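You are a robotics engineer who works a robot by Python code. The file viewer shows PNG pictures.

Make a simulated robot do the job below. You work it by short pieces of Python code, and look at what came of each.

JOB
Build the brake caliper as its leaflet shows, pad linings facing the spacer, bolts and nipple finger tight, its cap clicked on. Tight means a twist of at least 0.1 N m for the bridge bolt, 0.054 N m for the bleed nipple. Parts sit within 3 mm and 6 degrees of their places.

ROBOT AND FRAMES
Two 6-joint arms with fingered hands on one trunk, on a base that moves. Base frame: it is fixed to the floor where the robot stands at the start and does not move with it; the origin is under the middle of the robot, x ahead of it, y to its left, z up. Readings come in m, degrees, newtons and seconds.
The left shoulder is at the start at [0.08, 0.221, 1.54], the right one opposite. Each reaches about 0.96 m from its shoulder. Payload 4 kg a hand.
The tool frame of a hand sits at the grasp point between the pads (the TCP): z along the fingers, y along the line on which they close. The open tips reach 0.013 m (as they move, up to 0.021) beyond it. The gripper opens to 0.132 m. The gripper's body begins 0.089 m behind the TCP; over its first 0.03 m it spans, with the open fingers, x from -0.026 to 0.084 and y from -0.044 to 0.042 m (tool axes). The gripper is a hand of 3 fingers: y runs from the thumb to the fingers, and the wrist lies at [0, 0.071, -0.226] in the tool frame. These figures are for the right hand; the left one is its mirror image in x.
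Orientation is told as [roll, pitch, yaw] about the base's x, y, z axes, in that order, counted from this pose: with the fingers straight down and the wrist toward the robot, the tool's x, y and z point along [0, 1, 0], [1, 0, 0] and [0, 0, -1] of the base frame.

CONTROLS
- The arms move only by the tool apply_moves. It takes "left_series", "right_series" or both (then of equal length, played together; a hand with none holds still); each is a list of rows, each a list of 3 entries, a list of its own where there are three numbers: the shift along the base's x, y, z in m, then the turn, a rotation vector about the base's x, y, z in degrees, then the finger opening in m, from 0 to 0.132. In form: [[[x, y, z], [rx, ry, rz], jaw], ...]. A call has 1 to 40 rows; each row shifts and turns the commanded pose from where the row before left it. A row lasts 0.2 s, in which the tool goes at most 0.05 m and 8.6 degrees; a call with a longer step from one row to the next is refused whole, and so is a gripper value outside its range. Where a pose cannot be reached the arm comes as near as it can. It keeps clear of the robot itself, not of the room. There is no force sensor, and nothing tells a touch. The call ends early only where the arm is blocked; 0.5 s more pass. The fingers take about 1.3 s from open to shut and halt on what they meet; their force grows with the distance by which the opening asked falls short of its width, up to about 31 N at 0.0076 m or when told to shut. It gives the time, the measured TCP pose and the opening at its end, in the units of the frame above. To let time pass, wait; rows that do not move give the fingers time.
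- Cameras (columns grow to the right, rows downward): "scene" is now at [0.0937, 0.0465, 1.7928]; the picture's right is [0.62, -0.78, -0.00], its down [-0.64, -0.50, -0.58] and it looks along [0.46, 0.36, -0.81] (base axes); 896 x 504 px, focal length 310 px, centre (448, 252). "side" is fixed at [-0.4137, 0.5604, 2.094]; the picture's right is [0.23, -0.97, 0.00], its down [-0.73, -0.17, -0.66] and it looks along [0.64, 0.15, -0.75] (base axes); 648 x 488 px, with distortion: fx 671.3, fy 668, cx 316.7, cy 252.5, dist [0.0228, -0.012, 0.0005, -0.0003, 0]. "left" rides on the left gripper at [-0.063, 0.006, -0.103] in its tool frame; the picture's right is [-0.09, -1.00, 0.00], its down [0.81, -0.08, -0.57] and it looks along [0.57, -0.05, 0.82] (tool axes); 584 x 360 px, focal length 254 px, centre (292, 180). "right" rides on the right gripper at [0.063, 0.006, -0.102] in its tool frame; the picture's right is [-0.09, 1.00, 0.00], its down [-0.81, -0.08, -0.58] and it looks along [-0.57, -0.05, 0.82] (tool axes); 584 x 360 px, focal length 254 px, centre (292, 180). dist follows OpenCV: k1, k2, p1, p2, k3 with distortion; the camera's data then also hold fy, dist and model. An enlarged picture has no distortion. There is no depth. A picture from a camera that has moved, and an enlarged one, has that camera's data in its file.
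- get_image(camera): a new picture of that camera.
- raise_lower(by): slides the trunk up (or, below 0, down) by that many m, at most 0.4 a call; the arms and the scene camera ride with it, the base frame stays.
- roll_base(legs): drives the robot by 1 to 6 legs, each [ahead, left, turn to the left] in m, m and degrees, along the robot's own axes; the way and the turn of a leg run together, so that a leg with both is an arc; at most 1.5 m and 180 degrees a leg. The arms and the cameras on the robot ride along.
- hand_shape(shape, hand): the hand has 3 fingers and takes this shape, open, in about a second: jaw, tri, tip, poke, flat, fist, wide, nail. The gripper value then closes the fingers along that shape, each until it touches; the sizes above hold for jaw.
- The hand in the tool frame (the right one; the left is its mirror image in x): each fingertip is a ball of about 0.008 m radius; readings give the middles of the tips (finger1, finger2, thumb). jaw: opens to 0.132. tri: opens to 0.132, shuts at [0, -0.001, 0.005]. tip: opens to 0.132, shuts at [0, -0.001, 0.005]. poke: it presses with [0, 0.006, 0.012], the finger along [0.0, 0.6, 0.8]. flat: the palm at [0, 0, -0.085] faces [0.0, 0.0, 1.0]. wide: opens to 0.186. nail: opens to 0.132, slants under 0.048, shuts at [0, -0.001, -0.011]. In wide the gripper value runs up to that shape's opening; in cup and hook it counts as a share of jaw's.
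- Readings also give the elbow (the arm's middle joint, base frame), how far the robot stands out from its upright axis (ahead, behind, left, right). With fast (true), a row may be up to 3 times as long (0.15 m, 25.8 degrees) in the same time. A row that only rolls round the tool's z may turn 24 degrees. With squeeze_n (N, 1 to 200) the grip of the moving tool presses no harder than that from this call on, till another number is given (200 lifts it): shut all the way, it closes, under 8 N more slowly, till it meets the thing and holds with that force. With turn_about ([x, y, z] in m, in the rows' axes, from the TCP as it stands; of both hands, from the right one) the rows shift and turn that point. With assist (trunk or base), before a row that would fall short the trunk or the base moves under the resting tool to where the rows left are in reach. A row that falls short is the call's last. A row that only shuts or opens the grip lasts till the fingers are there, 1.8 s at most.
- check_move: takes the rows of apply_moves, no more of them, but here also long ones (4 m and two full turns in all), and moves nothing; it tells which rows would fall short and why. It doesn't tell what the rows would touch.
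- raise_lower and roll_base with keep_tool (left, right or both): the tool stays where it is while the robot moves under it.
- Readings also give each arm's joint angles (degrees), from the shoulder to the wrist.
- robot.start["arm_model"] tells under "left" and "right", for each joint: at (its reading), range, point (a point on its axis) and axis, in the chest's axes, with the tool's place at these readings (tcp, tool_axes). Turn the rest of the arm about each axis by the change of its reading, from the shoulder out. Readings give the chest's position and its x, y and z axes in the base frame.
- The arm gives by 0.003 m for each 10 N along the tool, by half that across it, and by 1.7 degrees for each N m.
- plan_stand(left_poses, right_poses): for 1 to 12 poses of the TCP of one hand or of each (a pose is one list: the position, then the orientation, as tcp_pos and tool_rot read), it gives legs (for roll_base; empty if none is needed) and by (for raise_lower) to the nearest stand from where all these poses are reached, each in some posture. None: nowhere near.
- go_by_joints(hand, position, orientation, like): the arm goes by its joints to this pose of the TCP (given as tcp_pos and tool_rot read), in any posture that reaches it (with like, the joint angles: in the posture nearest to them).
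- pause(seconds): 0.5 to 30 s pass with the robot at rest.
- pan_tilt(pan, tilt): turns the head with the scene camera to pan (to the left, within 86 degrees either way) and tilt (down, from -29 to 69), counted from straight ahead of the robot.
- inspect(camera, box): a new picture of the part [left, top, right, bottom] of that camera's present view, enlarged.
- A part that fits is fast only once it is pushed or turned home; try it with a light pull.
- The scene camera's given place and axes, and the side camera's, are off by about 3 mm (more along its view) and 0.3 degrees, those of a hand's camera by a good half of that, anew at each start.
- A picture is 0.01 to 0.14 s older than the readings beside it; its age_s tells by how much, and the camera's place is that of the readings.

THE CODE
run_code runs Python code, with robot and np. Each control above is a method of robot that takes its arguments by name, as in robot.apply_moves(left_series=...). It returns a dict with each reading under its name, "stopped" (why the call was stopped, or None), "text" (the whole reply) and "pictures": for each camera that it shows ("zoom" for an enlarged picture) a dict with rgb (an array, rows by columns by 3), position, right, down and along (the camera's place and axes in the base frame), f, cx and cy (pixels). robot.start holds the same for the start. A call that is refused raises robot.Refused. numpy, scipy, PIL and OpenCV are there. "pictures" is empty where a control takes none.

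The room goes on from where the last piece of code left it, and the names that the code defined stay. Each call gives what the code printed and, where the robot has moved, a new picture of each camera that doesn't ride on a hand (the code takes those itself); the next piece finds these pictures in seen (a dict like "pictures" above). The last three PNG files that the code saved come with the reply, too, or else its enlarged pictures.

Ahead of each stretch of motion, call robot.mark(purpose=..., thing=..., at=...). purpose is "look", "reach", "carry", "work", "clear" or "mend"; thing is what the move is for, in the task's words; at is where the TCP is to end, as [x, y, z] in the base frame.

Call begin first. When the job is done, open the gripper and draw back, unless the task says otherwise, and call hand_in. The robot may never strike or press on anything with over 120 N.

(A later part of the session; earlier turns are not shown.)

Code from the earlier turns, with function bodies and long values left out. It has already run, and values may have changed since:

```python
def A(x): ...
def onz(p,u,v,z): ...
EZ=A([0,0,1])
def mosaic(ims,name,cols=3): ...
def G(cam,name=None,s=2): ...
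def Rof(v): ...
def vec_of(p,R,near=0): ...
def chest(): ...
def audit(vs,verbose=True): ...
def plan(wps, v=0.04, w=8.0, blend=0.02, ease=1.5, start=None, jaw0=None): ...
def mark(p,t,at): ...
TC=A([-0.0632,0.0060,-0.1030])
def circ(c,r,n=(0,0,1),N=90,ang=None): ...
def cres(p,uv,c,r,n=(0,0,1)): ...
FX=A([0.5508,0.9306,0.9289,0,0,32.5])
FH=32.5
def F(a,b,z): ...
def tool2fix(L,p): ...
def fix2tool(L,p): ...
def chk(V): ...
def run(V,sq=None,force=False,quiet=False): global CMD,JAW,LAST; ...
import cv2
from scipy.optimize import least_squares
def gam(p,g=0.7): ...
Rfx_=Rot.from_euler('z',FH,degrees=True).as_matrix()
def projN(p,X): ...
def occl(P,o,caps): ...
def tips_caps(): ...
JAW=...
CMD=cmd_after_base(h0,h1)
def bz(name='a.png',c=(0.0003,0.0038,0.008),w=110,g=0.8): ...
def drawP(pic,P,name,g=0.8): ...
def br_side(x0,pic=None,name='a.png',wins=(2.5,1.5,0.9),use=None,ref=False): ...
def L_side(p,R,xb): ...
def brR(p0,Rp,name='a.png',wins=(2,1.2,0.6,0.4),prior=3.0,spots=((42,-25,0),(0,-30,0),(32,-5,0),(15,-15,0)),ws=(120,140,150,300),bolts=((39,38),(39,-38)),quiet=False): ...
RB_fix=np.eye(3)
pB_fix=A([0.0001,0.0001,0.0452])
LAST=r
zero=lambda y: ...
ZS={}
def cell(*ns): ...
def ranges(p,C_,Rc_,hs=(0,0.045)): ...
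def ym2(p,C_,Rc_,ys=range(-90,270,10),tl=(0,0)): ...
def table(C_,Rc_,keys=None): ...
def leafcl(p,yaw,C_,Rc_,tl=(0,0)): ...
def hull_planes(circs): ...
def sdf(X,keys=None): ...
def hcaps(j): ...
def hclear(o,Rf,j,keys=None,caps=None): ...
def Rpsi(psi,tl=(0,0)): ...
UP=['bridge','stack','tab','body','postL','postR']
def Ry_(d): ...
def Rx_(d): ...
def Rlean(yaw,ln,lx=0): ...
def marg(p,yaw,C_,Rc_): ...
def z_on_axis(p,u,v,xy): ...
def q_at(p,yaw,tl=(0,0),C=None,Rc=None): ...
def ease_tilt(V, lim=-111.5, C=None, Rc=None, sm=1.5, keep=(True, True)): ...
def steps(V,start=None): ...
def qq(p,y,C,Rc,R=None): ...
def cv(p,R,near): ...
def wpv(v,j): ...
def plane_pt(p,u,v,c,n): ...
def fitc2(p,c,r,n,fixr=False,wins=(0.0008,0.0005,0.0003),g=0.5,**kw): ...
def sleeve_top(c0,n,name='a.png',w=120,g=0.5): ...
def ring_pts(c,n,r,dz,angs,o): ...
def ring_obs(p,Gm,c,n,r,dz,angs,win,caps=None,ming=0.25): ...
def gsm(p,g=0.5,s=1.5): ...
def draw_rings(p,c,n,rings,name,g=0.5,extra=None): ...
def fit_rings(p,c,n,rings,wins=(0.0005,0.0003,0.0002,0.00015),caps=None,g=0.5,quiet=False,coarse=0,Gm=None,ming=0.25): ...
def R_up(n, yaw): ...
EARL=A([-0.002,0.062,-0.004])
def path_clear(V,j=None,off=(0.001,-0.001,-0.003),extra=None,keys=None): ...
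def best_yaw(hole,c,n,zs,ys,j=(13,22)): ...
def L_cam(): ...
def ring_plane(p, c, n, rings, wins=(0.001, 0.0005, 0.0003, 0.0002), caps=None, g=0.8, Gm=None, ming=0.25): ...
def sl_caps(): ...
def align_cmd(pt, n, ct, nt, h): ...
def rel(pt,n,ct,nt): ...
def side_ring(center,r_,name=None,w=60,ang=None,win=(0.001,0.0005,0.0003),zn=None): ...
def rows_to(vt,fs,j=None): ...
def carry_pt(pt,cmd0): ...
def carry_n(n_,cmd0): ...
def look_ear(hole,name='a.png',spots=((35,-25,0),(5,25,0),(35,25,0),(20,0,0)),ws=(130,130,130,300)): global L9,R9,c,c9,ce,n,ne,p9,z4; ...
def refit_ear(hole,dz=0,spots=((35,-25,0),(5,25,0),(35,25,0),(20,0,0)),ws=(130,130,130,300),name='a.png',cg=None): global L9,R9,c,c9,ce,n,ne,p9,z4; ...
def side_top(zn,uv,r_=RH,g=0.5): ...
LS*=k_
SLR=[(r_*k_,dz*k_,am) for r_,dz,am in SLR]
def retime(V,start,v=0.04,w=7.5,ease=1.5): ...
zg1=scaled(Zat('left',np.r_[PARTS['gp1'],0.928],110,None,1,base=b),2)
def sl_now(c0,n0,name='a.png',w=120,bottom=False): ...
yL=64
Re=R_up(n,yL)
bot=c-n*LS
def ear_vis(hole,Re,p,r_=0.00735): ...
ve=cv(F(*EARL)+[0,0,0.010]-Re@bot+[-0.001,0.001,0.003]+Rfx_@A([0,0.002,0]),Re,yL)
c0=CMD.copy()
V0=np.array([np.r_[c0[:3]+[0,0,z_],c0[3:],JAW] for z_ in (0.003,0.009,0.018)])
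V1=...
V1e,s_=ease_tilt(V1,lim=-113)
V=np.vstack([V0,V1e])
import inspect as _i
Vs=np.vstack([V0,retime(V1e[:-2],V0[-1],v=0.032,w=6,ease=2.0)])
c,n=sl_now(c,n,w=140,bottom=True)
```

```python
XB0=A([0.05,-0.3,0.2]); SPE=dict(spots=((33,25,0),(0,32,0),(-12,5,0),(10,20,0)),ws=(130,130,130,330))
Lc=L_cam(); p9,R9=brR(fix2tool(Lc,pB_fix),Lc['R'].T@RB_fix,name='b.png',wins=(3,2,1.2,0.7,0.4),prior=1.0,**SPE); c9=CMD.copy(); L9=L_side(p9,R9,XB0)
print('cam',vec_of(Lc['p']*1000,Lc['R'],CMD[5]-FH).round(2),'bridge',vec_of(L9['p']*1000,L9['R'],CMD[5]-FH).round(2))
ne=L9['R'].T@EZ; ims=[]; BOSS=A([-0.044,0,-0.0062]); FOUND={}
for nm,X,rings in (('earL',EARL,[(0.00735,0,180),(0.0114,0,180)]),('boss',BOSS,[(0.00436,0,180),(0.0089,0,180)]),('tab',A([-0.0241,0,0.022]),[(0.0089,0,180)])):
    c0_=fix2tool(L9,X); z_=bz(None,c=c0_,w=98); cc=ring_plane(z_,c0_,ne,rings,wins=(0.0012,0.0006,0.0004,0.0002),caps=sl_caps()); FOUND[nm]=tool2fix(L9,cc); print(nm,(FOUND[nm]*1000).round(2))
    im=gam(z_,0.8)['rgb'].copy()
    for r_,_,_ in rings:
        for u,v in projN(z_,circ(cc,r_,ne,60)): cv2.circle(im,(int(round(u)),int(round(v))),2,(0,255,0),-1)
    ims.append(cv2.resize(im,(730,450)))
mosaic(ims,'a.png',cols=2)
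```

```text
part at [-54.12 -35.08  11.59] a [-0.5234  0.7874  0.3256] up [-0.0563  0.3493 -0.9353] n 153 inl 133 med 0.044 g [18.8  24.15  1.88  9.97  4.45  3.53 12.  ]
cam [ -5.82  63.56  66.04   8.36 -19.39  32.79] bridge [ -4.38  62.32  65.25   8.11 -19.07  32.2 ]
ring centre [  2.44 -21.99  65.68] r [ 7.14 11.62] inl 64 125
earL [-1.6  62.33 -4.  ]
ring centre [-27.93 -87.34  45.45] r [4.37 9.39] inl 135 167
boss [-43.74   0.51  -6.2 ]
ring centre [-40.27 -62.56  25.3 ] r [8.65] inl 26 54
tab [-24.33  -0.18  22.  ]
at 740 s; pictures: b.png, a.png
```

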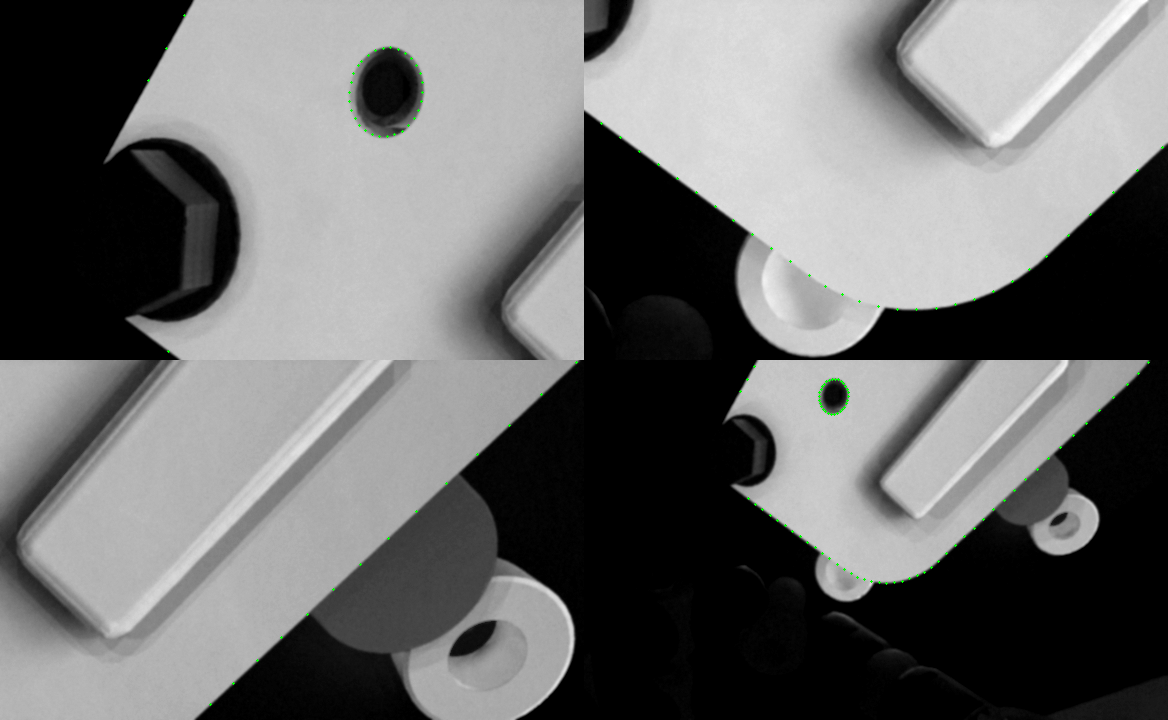

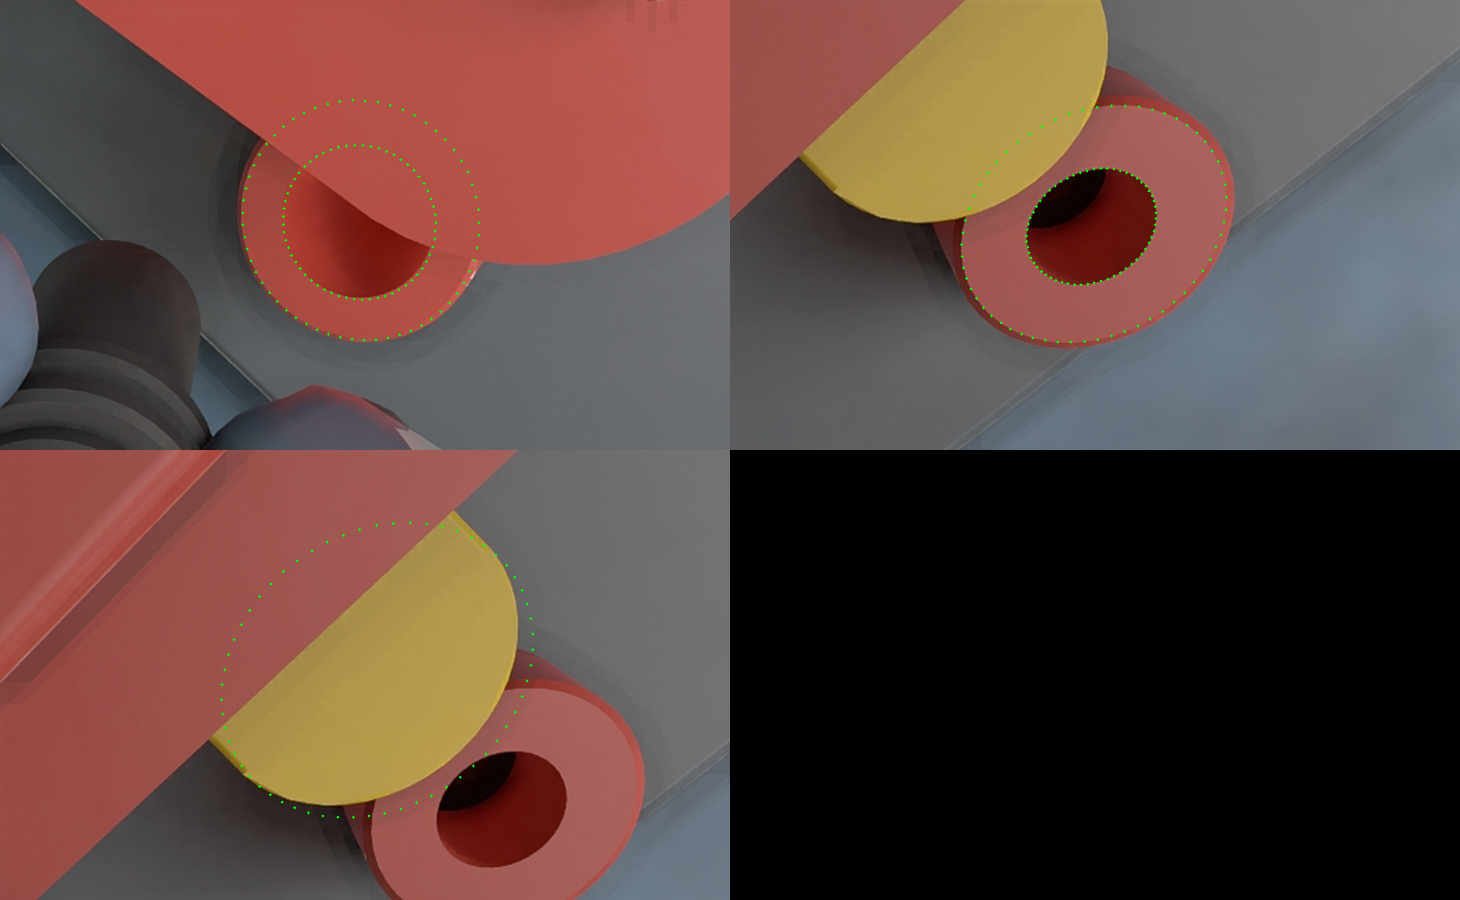

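```python
def vis_mask(L,P,o,keys=('bridge','stack','postL','postR','tab'),m=0.6):
    of=tool2fix(L,o)*1000; out=[]
    for X in P:
        Xf=tool2fix(L,X)*1000; Q=Xf+np.linspace(0.04,0.7,70)[:,None]*(of-Xf); out.append(min(v.min() for v in sdf(Q,keys).values())>m)
    return A(out)>0.5
def ring_fix(p,L,X,rings,wins=(0.0008,0.0005,0.0003,0.0002),caps=None,g=0.8,name=None,free=False,m=0.6):
    n_=L['R'].T@EZ; c_=fix2tool(L,X); Gm=gsm(p,g); o=A(p['position']); e1=L['R'].T@A([1.,0,0]); e2=L['R'].T@A([0,1.,0]); angs=np.arange(0,360,3.); vs=[]
    for r_,dz in rings:
        P,_=ring_pts(c_,n_,r_,dz,angs,o); ok=vis_mask(L,P,o,m=m)
        if caps is not None: ok&=~occl(P,o,caps)
        vs.append(angs[ok])
    sc=0
    for w in wins:
        obs=[(r_,dz,ring_obs(p,Gm,c_,n_,r_+sc,dz,a_,w)) for (r_,dz),a_ in zip(rings,vs) if len(a_)]
        s=least_squares(lambda y:np.concatenate([cres(p,uv,c_+y[0]*e1+y[1]*e2+n_*dz,r_+y[2],n_)*1e3 for r_,dz,uv in obs if len(uv)]+[[y[2]*(300 if free else 1e5)]]),[0,0,sc],loss='soft_l1' if w>0.0004 else 'cauchy',f_scale=0.04,x_scale=1e-3); c_=c_+s.x[0]*e1+s.x[1]*e2; sc=s.x[2]
    Xf=tool2fix(L,c_); print('ring',(Xf*1000).round(2),'dr',round(sc*1000,2),'inl',int((abs(s.fun)<0.06).sum()),len(s.fun))
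    if name: drawP(p,np.vstack([ring_pts(c_,n_,r_+sc,dz,a_,o)[0] for (r_,dz),a_ in zip(rings,vs) if len(a_)]),name,g)
    return Xf
z_=bz(None,c=fix2tool(L9,EARL),w=98)
ELf=ring_fix(z_,L9,EARL,[(0.00735,0)],caps=sl_caps(),name='a.png'); ring_fix(z_,L9,EARL,[(0.00735,0)],caps=sl_caps(),free=True); ring_fix(z_,L9,EARL,[(0.012,-0.0006)],caps=sl_caps(),free=True)
```

```text
ring [-1.33 62.33 -4.  ] dr 0.0 inl 64 65
ring [-1.33 62.31 -4.  ] dr 0.02 inl 64 65
ring [-1.62 62.34 -4.  ] dr -0.25 inl 46 66
at 740 s; pictures: a.png
```

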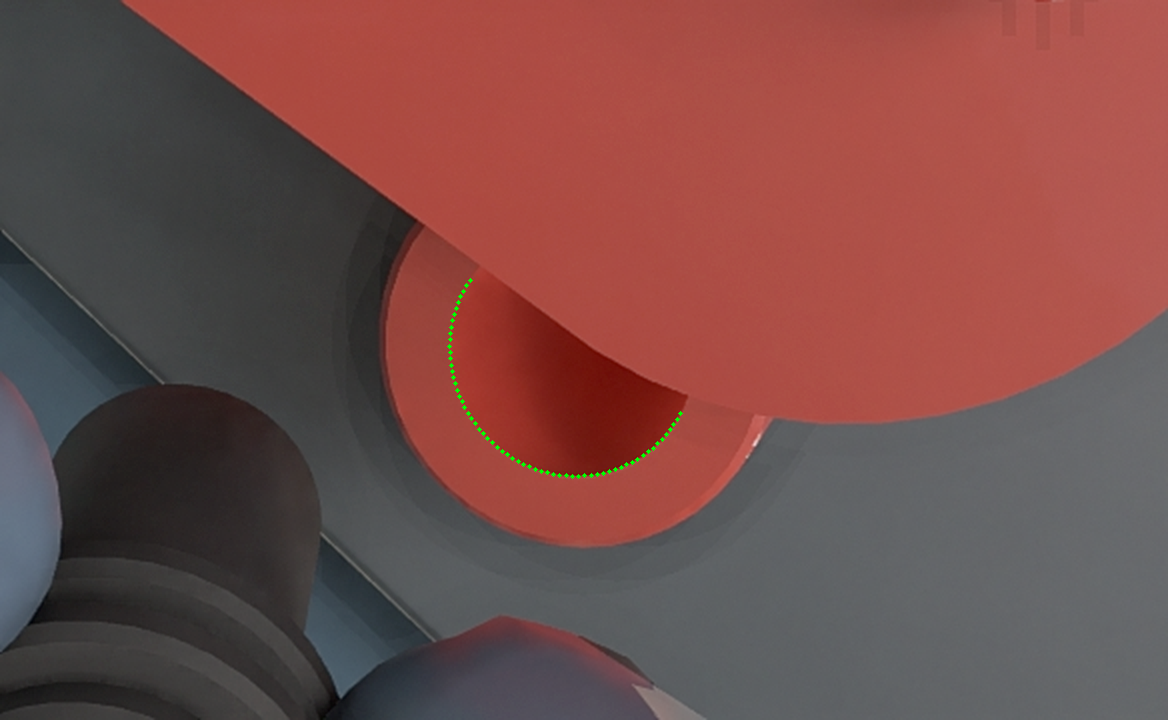

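```python
ELB=A([-0.00135,0.06232,-0.004]); ERB=A([-0.00172,-0.0618,-0.004]); BOB=A([-0.04368,0.00048,-0.0062])
ce=fix2tool(L9,ELB); bot=c-n*LS; rel(bot,n,ce,ne)
vt=align_cmd(bot,n,ce,ne,0.0025); print(vt)
def L_off(L): # true minus commanded position, world axes
    return FX[:3]+Rfx_@L['p']-L['cmd'][:3]
fs=A([0.12,0.35,0.6,0.82,0.95,1]); V=rows_to(vt,list(zip(fs,fs))); print(steps(V),chk(V),[qq(v[:3],0,*chest(),Rof(v)) for v in V])
print(path_clear(V,13,off=L_off(L9),extra=[('sl',c*1000,(c-n*(LS-0.007))*1000,7)],keys=UP))
```

```text
height 37.3 lateral [ 0.2  10.    3.72] tilt diff [  2.2 -14.1]
[ 0.5113  0.98    0.9659  5.3219 -3.9392 65.4013]
(np.float64(0.0081), np.float64(3.65)) ok [(69, -112, 35), (64, -113, 36), (57, -113, 40), (50, -113, 46), (46, -112, 50), (44, -112, 53)]
[(8.5, 't', 'bridge'), (6.4, 't', 'bridge'), (4.9, 'f1', 'bridge'), (4.4, 'f1', 'bridge'), (4.1, 'f1', 'bridge'), (4.3, 'f1', 'bridge')]
at 740 s; pictures: scene, side
```

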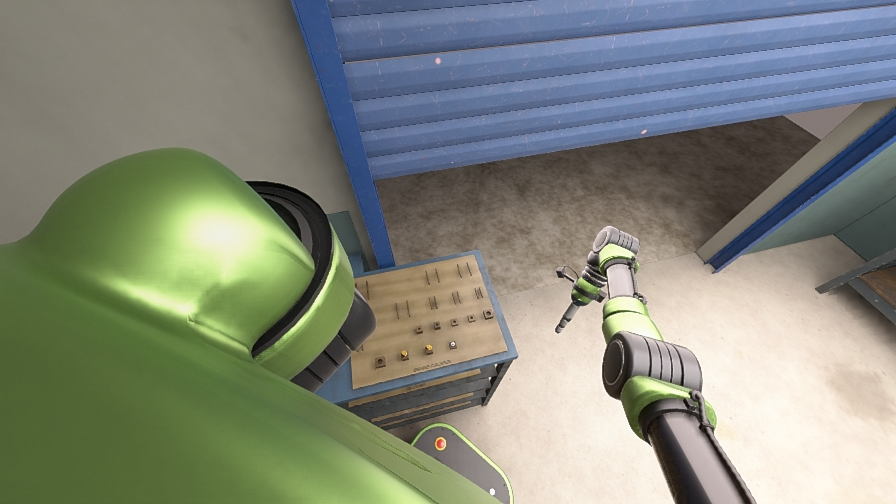

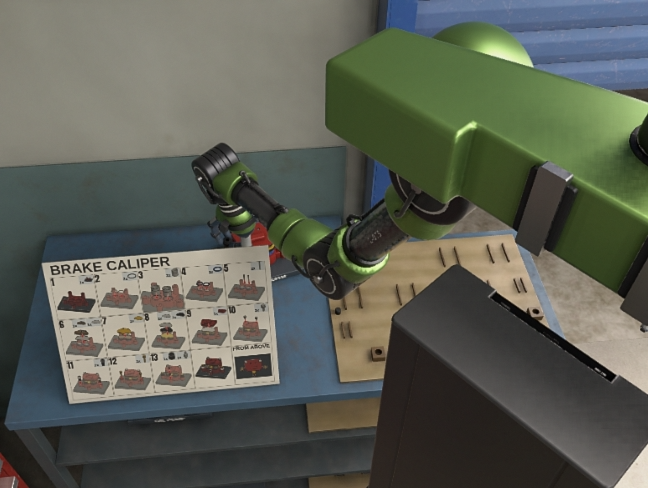

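```python
r=run(V,sq=5)
def loc_bridge(sp=SPE,name='b.png',wins=(2.5,1.8,1.2,0.7,0.4),prior=2.0):
    global p9,R9,c9,L9
    Lc=L_cam(); pg_=fix2tool(Lc,pB_fix+DFIX); p9,R9=brR(pg_,Lc['R'].T@DROT,name=name,wins=wins,prior=prior,**sp); c9=CMD.copy(); L9=L_side(p9,R9,XB0)
    print('tool',vec_of(L9['p']*1000,L9['R'],CMD[5]-FH).round(2),'dfix',((tool2fix(Lc,p9)-pB_fix)*1000).round(2)); return L9
DFIX=tool2fix(Lc,p9)-pB_fix; DROT=Lc['R']@R9
loc_bridge(); c,n=sl_now(c,n,w=140,bottom=True); ne=L9['R'].T@EZ; ce=fix2tool(L9,ELB); rel(c-n*LS,n,ce,ne); G('left','c.png')
```

```text
t 741.8 stop None | tcp [0.5138 0.9789 0.9619] tilt [ 5.32 -3.76] yaw 65.33 | meas-cmd mm [ 2.5 -1.1 -4. ] [-0.    0.18 -0.07] | open 0.0121 trunk 1.5783
part at [-54.11 -26.37 -13.94] a [-0.5336  0.8397  0.1003] up [-0.0191  0.1066 -0.9941] n 144 inl 136 med 0.033 g [18.8  24.15  1.88  9.97  4.45  3.53 12.  ]
tool [-5.23 60.46 33.12  2.34 -5.76 32.32] dfix [0.32 0.82 1.37]
top [-0.01  5.2  -1.77] up [ 0.0169  0.1271 -0.9917] deg [1.  7.3] inl 227 283
top [ 0.01  5.2  -1.74] up [ 0.0119  0.1303 -0.9914] deg [0.7 7.5] inl 237 306
height 2.65 lateral [-0.59 -0.17 -0.01] tilt diff [1.8 1.4]
at 742 s; pictures: scene, side, b.png, a.png, c.png
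```

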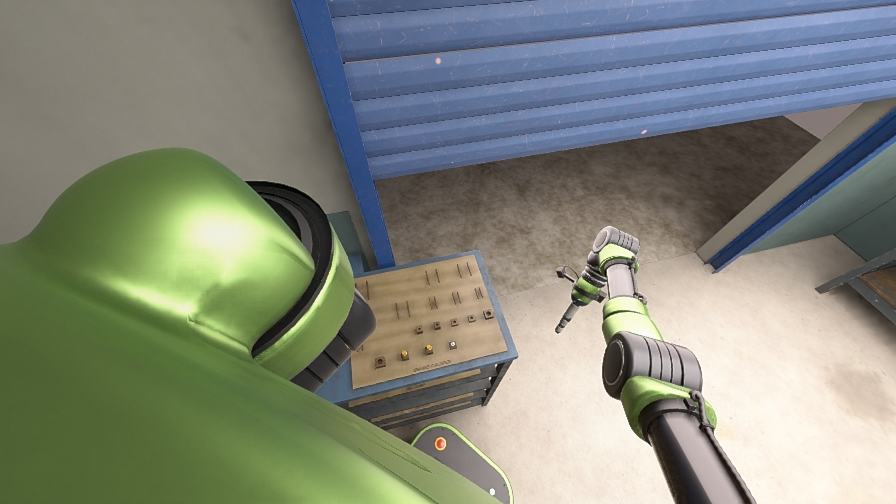

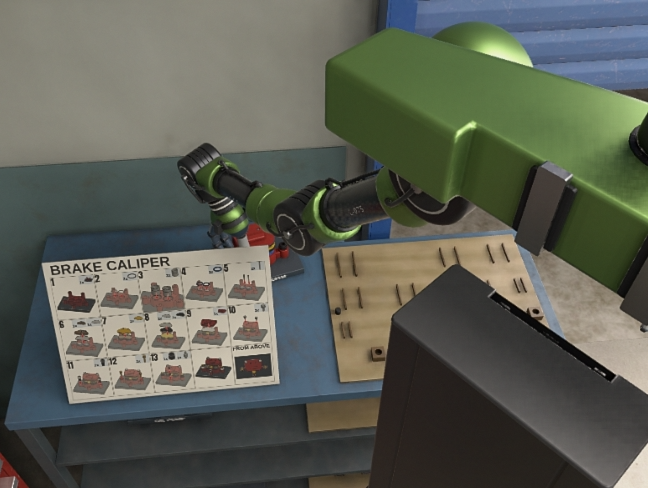

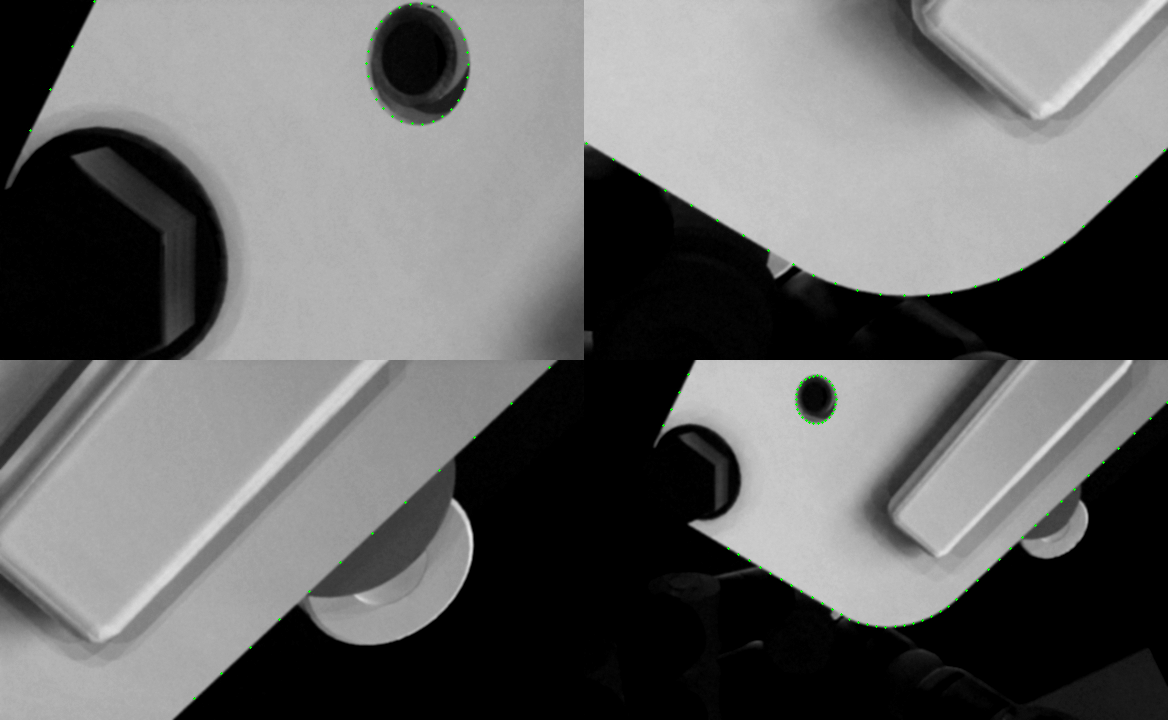

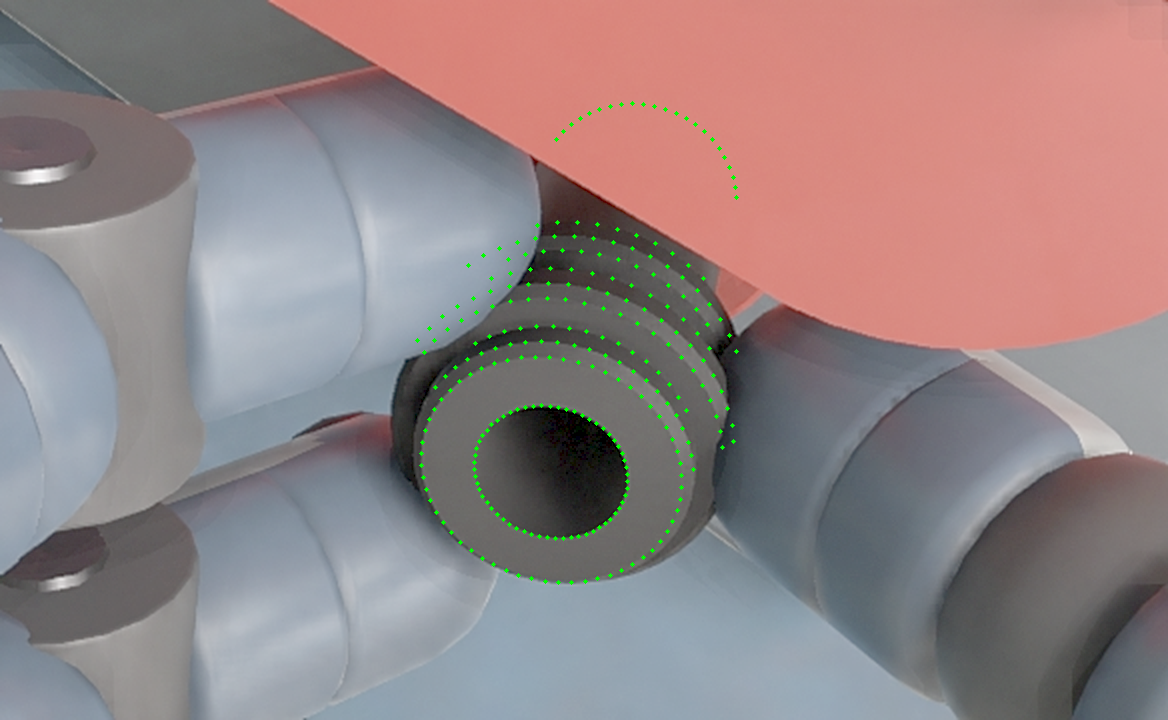

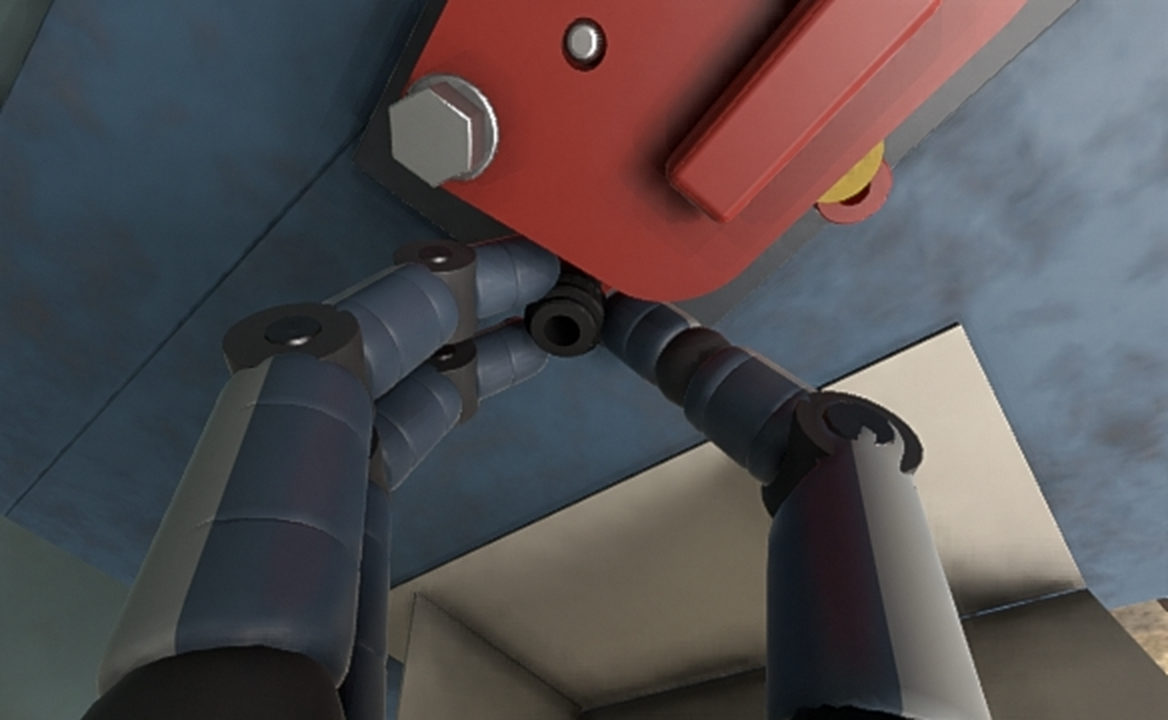

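```python
print(LAST['left_fingertips'])
def fit_rings2(p,c,n,rings,L,wins=(0.0003,0.0002,0.00015),g=0.5,caps=None,name=None,ming=0.2):
    Gm=gsm(p,g); o=A(p['position']); x=np.r_[c,-n[0]/n[2],-n[1]/n[2]]
    def un(x): n_=A([x[3],x[4],-1.]); return x[:3],n_/np.linalg.norm(n_)
    vs=[]
    for r_,dz,am in rings:
        a_=np.linspace(-am,am,max(int(am/1.5),12)); P,_=ring_pts(c,n,r_,dz,a_,o); ok=np.ones(len(P),bool) if L is None else vis_mask(L,P,o,m=0.5)
        if caps is not None and dz<-0.001: ok&=~occl(P,o,caps)
        vs.append(a_[ok])
    for w in wins:
        c_,n_=un(x); obs=[(r_,dz,ring_obs(p,Gm,c_,n_,r_,dz,a_,w,None,ming)) for (r_,dz,am),a_ in zip(rings,vs) if len(a_)]; obs=[o_ for o_ in obs if len(o_[2])]
        def res(y):
            c_,n_=un(y); return np.concatenate([cres(p,uv,c_+n_*dz,r_,n_)*1e3 for r_,dz,uv in obs])
        s=least_squares(res,x,loss='cauchy',f_scale=0.03,x_scale=[1e-3]*3+[0.05]*2); x=s.x
    c_,n_=un(x); print('top',(c_*1000).round(2),'deg',np.degrees(n_[:2]).round(2),'inl',int((abs(s.fun)<0.04).sum()),len(s.fun),'bottom',((c_-n_*LS)*1000).round(2))
    if name: drawP(p,np.vstack([ring_pts(c_,n_,r_,dz,a_[::2],o)[0] for (r_,dz,am),a_ in zip(rings,vs) if len(a_)]),name,g)
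    return c_,n_
for i in range(3):
    z_=bz(None,c=c-n*0.005,w=98); c,n=fit_rings2(z_,c,n,SLR,L9,caps=tips_caps(),name='a.png')
rel(c-n*LS,n,ce,ne)
z_=bz(None,c=fix2tool(L9,BOB),w=98); ring_fix(z_,L9,BOB,[(0.00436,0),(0.00939,0)],name='b.png',m=0.3); print(BOB*1000)
```

```text
[[-0.0125, 0.0133, 0.0056], [0.0122, 0.0155, 0.0061], [0.0006, -0.0129, 0.0034]]
top [ 0.01  5.18 -1.74] deg [1.04 7.11] inl 374 429 bottom [-0.66  0.62 34.74]
top [ 0.01  5.18 -1.75] deg [1.07 7.1 ] inl 375 423 bottom [-0.68  0.62 34.73]
top [ 0.01  5.18 -1.75] deg [1.05 7.12] inl 371 422 bottom [-0.66  0.61 34.74]
height 2.66 lateral [-0.82  0.03  0.02] tilt diff [2.1 1. ]
ring [-43.71   0.47  -6.2 ] dr 0.0 inl 62 106
[-43.68   0.48  -6.2 ]
at 742 s; pictures: a.png, b.png
```

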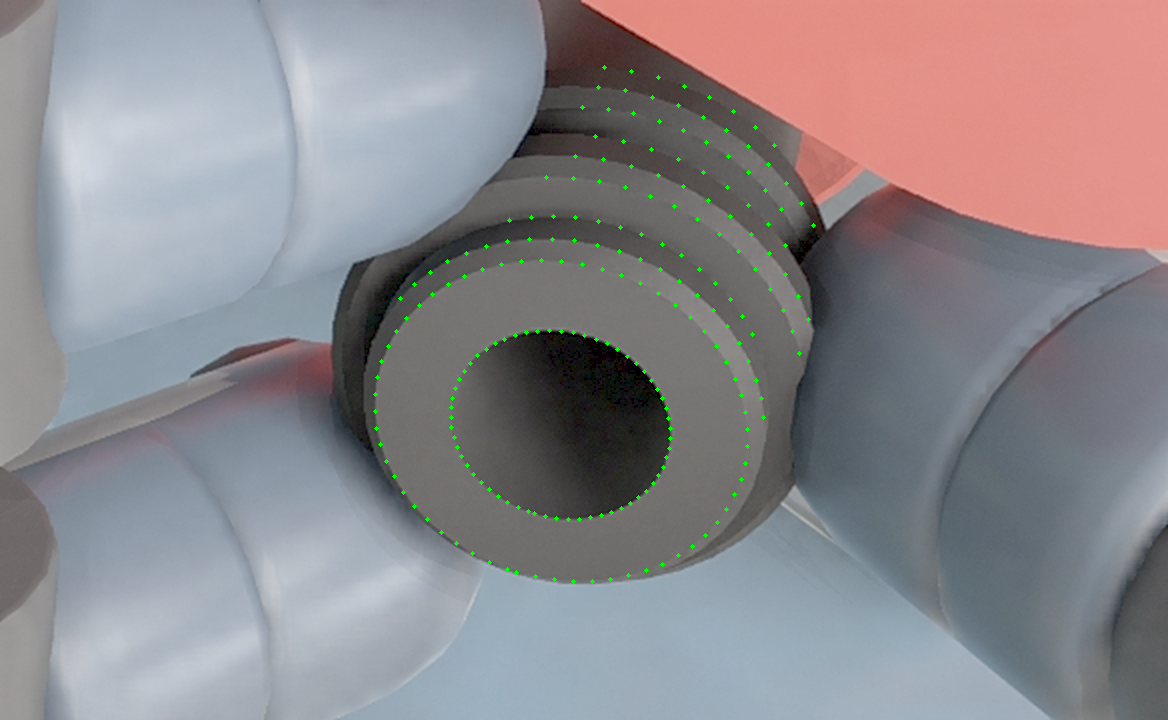

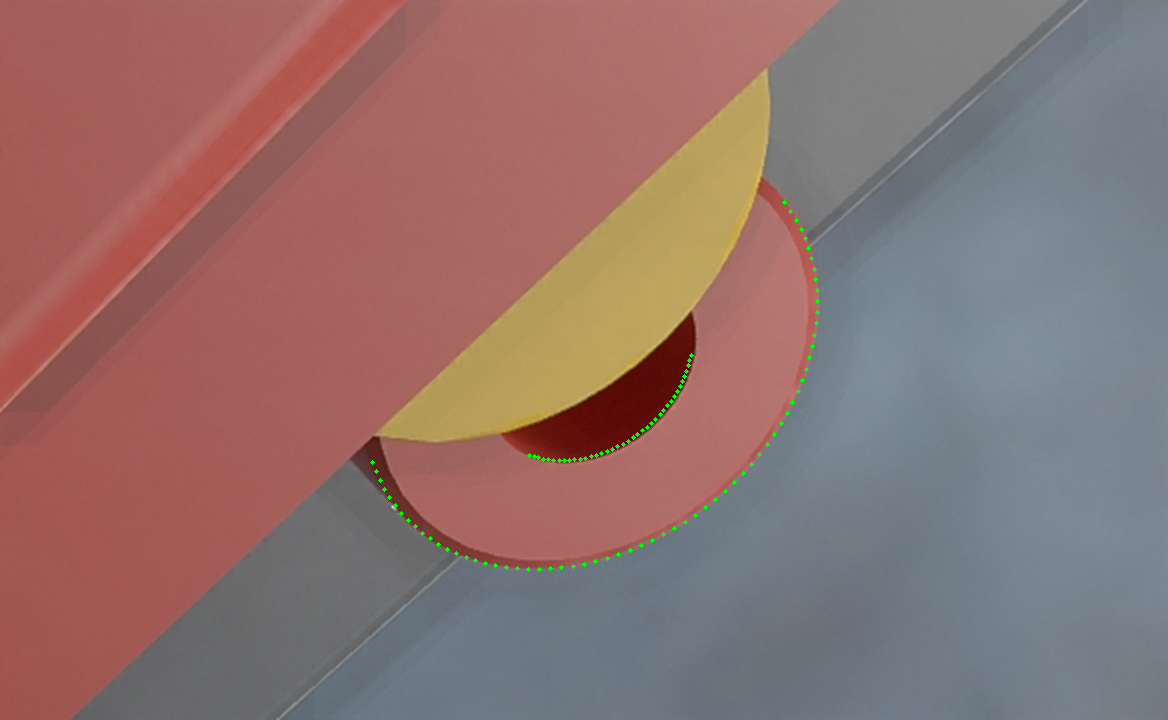

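```python
bot=c-n*LS; vt=align_cmd(bot,n,ce,ne,-0.004)
V=rows_to(vt,((0.7,0.08),(1,0.2),(1,0.45),(1,0.75),(1,1))); print((V[:,:3]-CMD[:3]).round(4),[qq(v[:3],0,*chest(),Rof(v)) for v in V],path_clear(V,13,off=L_off(L9),keys=UP))
r=run(V,sq=5); print(LAST['left_fingertips'])
def look_L():
    global c,n,ne,ce
    loc_bridge(name=None); ne=L9['R'].T@EZ; ce=fix2tool(L9,ELB)
    z_=bz(None,c=c-n*0.005,w=98); c,n_=fit_rings(z_,c,n,SLR[:1],wins=(0.0015,0.0008,0.0004),quiet=True); c,n=fit_rings2(z_,c,n,SLR[:2],L9,wins=(0.0005,0.0003,0.0002)); c,n=fit_rings2(z_,c,n,SLR,L9,caps=tips_caps(),name='a.png')
    rel(c-n*LS,n,ce,ne); rel(c,n,ce,ne)
look_L()
```

```text
[[ 0.0001 -0.0005 -0.0005]
 [ 0.0002 -0.0008 -0.0013]
 [ 0.0002 -0.0008 -0.003 ]
 [ 0.0002 -0.0008 -0.005 ]
 [ 0.0002 -0.0008 -0.0067]] [(45, -112, 51), (45, -112, 51), (45, -112, 50), (44, -111, 50), (44, -111, 50)] [(4.6, 'f1', 'bridge'), (4.7, 'f1', 'bridge'), (5.1, 'f1', 'bridge'), (5.7, 'f1', 'bridge'), (5.7, 't', 'stack')]
t 743.9 stop None | tcp [0.5128 0.9776 0.9551] tilt [ 7.27 -2.16] yaw 65.17 | meas-cmd mm [ 1.3 -1.7 -4.1] [ 0.13  0.27 -0.11] | open 0.0117 trunk 1.5783
[[-0.012, 0.0128, 0.0046], [0.0115, 0.0135, 0.005], [-0.0002, -0.0136, 0.0039]]
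part at [-53.24 -23.8  -23.42] a [-0.5335  0.8405  0.0942] up [ 0.0187  0.1231 -0.9922] n 143 inl 136 med 0.039 g [18.8  24.15  1.88  9.97  4.45  3.53 12.  ]
tool [-6.09 59.58 25.89  4.68 -5.41 32.18] dfix [-0.89  1.9   1.01]
top [ 0.1   4.35 -1.68] deg [0.78 4.86] inl 202 232 bottom [-0.4   1.22 34.96]
top [ 0.07  4.35 -1.72] deg [0.85 4.82] inl 270 295 bottom [-0.47  1.25 34.92]
height -4.61 lateral [0.39 0.07 0.02] tilt diff [-0.2 -2.2]
height 32.14 lateral [ 0.25 -1.36 -0.16] tilt diff [-0.2 -2.2]
at 744 s; pictures: scene, side, a.png
```

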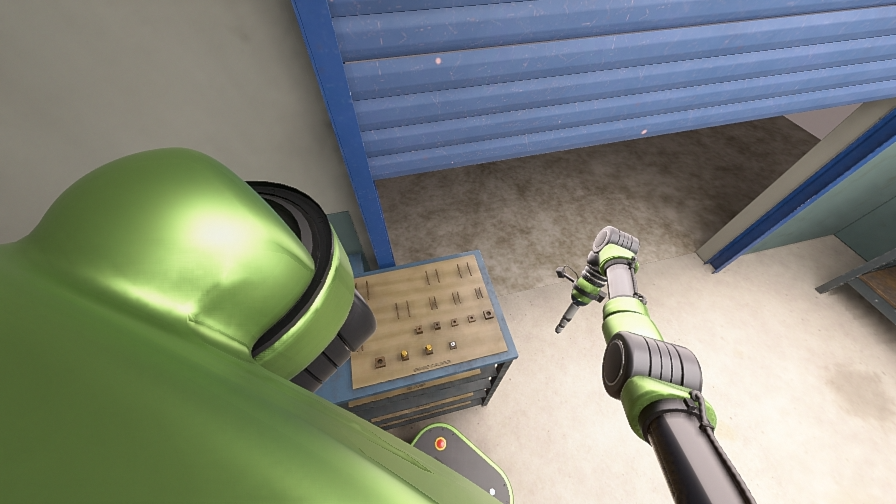

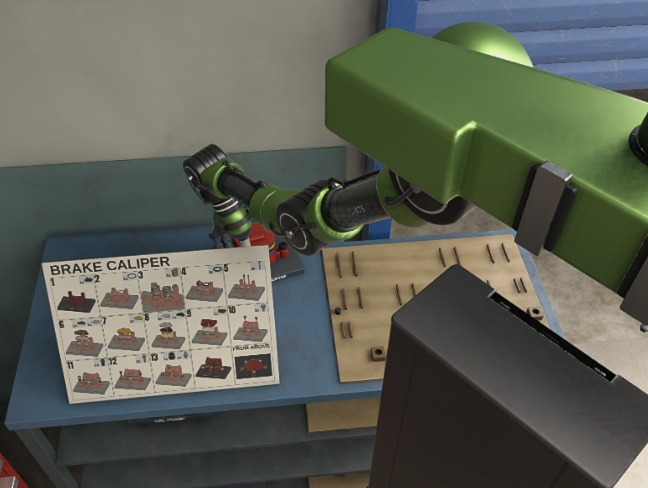

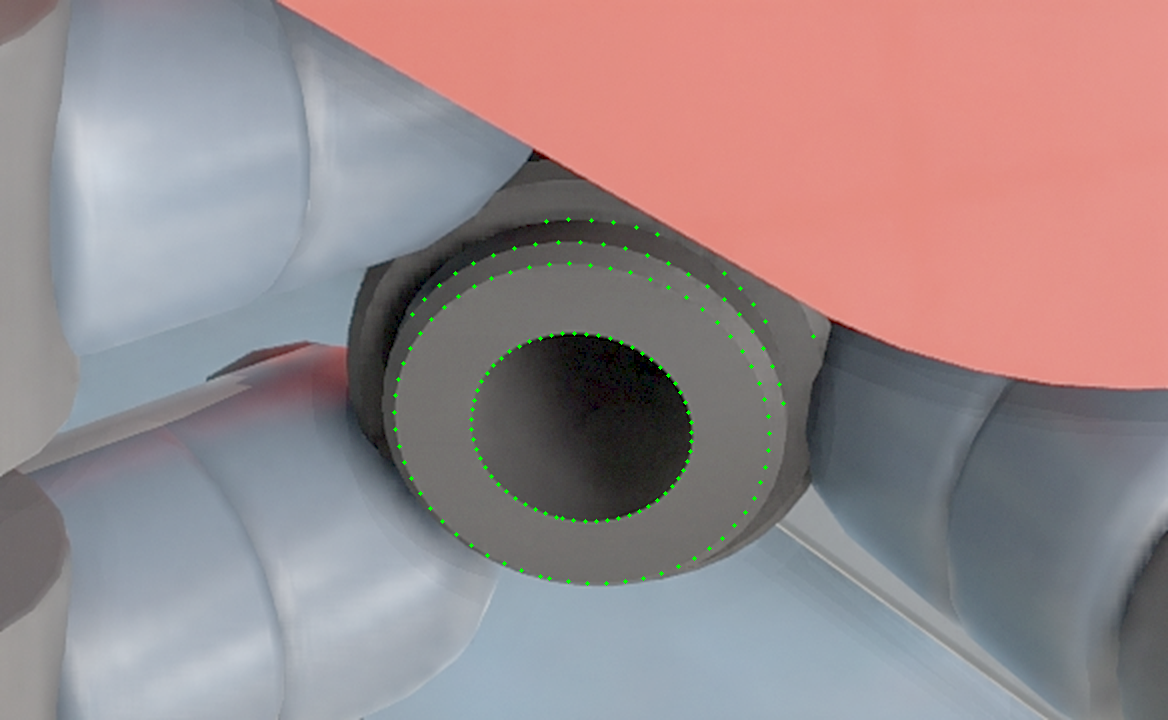

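```python
vt=align_cmd(c,ne,ce,ne,0.0145)
V=rows_to(vt,((0.7,0.12),(1,0.35),(1,0.62),(1,0.85),(1,1))); print((V[:,:3]-CMD[:3]).round(4),chk(V),[qq(v[:3],0,*chest(),Rof(v)) for v in V],path_clear(V,13,off=L_off(L9),keys=UP))
r=run(V,sq=5); print(LAST['left_fingertips'])
loc_bridge(name='b.png',sp=dict(spots=((33,25,0),(0,32,0),(-12,15,0),(10,25,0)),ws=(150,150,150,400))); ne=L9['R'].T@EZ; ce=fix2tool(L9,ELB); rel(c,n,ce,ne); z_=bz('a.png',c=c,w=140,g=0.6)
```

```text
[[ 0.0007  0.0009 -0.0021]
 [ 0.0009  0.0012 -0.0062]
 [ 0.0009  0.0012 -0.0109]
 [ 0.0009  0.0012 -0.015 ]
 [ 0.0009  0.0012 -0.0176]] ok [(42, -110, 50), (41, -109, 50), (39, -108, 50), (38, -107, 50), (36, -106, 50)] [(5.7, 't', 'stack'), (5.6, 't', 'stack'), (5.1, 't', 'body'), (3.6, 't', 'body'), (3.2, 't', 'body')]
t 745.2 stop None | tcp [0.5133 0.9789 0.9387] tilt [ 7.27 -2.16] yaw 65.17 | meas-cmd mm [ 0.8 -1.6 -2.9] [ 0.13  0.27 -0.11] | open 0.0117 trunk 1.5783
[[-0.012, 0.0128, 0.0046], [0.0115, 0.0135, 0.005], [-0.0002, -0.0136, 0.0039]]
part at [-52.51 -23.53 -40.05] a [-0.5319  0.8418  0.0926] up [ 0.0191  0.1213 -0.9924] n 137 inl 131 med 0.036 g [18.8  24.15  1.88  9.97  4.45  3.53 12.  ]
tool [-4.31 60.16  9.31  4.63 -5.32 32.07] dfix [-0.03  2.3  -0.32]
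height 15.55 lateral [-0.22  0.44  0.05] tilt diff [-0.2 -2.1]
at 745 s; pictures: scene, side, b.png, a.png
```

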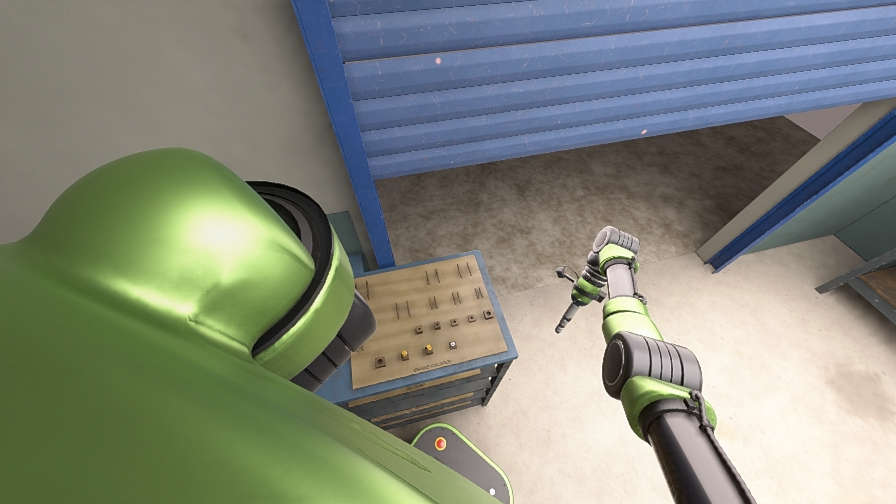

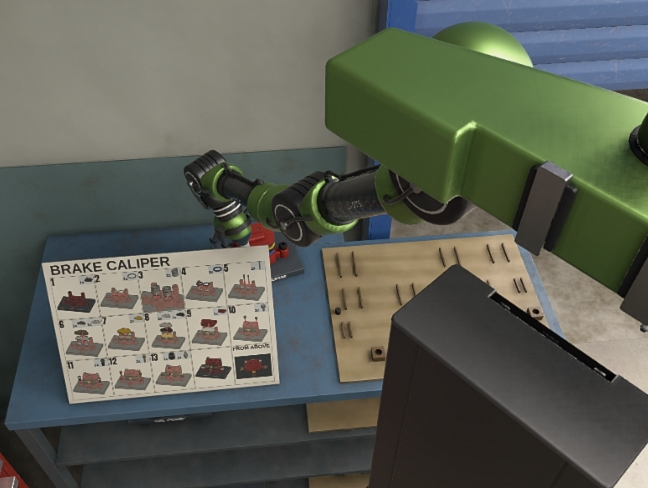

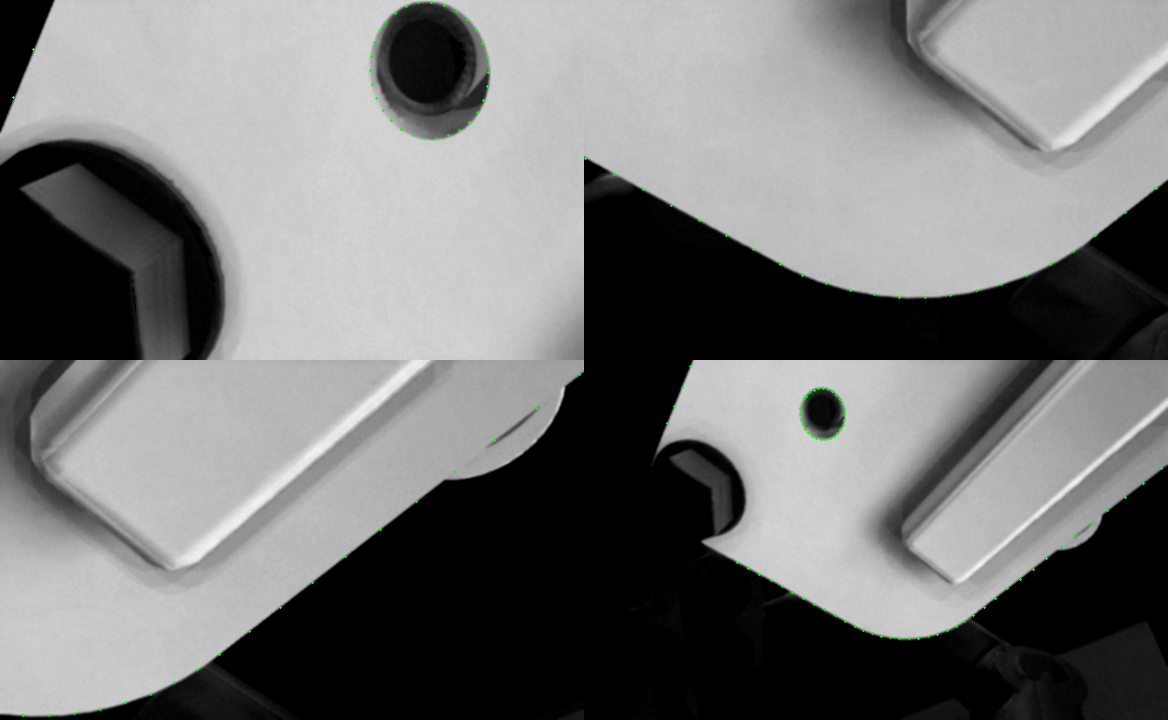

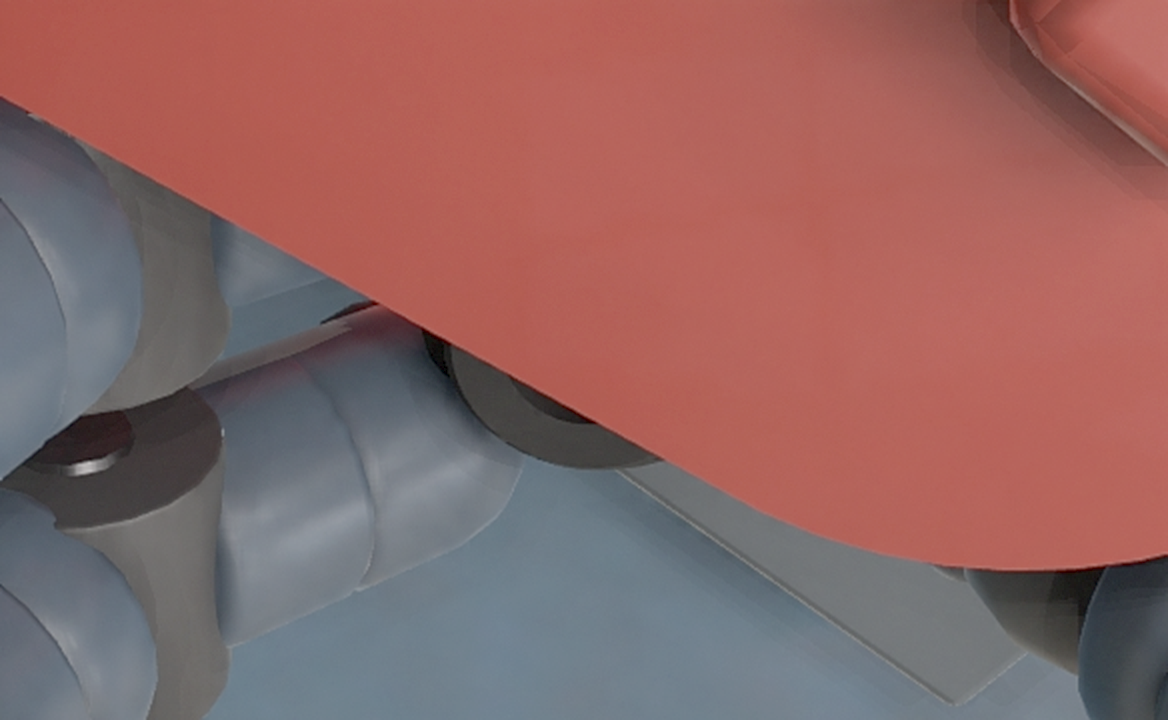

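```python
vs=[(622,236),(757,277),(753,418),(613,511),(485,474),(486,340)]
zb0=0.8875+0.0008
k0=onz(zg1,177,314,zb0); zblk=z_on_axis(zg1,247,424,k0[:2]); print('block h',zblk-zb0)
cA=onz(zg1,233,57,zblk); cB=onz(zg1,249,423,zblk); print('block side',np.linalg.norm(cA-cB),np.degrees(np.arctan2(*(cA-cB)[[1,0]])))
e=(cA-cB)/np.linalg.norm(cA-cB); ctr=(cA+cB)/2+np.cross(e,EZ)*np.linalg.norm(cA-cB)/2; print('centre',ctr)
u0=np.mean(vs,0); ztop=z_on_axis(zg1,*u0,ctr[:2]); P=np.array([onz(zg1,*q,ztop) for q in vs]); cc=P.mean(0); print('top',cc,ztop-zb0,'R',np.linalg.norm(P-cc,axis=1).round(5),'corner dirs',np.degrees(np.arctan2(*(P-cc)[:,[1,0]].T)).round(1))
print('hex h',ztop-z_on_axis(zg1,556,175,cc[:2]+(P[0]-cc)[:2]*1.04),ztop-z_on_axis(zg1,424,273,cc[:2]+(P[5]-cc)[:2]*1.04))
for k,vs_ in (('gp1',[(433,669),(468,680),(472,713),(442,738),(406,727),(403,692)]),('gp2',[(1328-896,662),(1363-896,674),(1367-896,707),(1337-896,731),(1302-896,721),(1298-896,686)])):
    p_=ZS[k,'scene']; P=np.array([onz(p_,u,v-504,ztop+0.007) for u,v in vs_]); cc=P.mean(0); print(k,cc.round(4),np.linalg.norm(P-cc,axis=1).round(4),(np.degrees(np.arctan2(*(P-cc)[:,[1,0]].T))%60).round(0))
```

```text
block h 0.01823907332735797
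block side 0.020208560503005273 18.321447644277946
centre [0.3856 0.5447 0.9065]
top [0.3858 0.5445 0.9328] 0.044462934117989295 R [0.0066 0.0065 0.0065 0.0065 0.0065 0.0063] corner dirs [  18.7  -39.7 -101.1 -162.   139.8   79.2]
hex h 0.00848829333272938 0.008949427560450807
gp1 [0.3869 0.5439 0.9398] [0.0063 0.0066 0.0066 0.0064 0.0068 0.0067] [17. 14. 20. 18. 15. 18.]
gp2 [0.4107 0.4746 0.9398] [0.0065 0.0068 0.0066 0.0064 0.007  0.0067] [15. 13. 19. 15. 15. 18.]
at 745 s; pictures: none, as the robot has not moved
```

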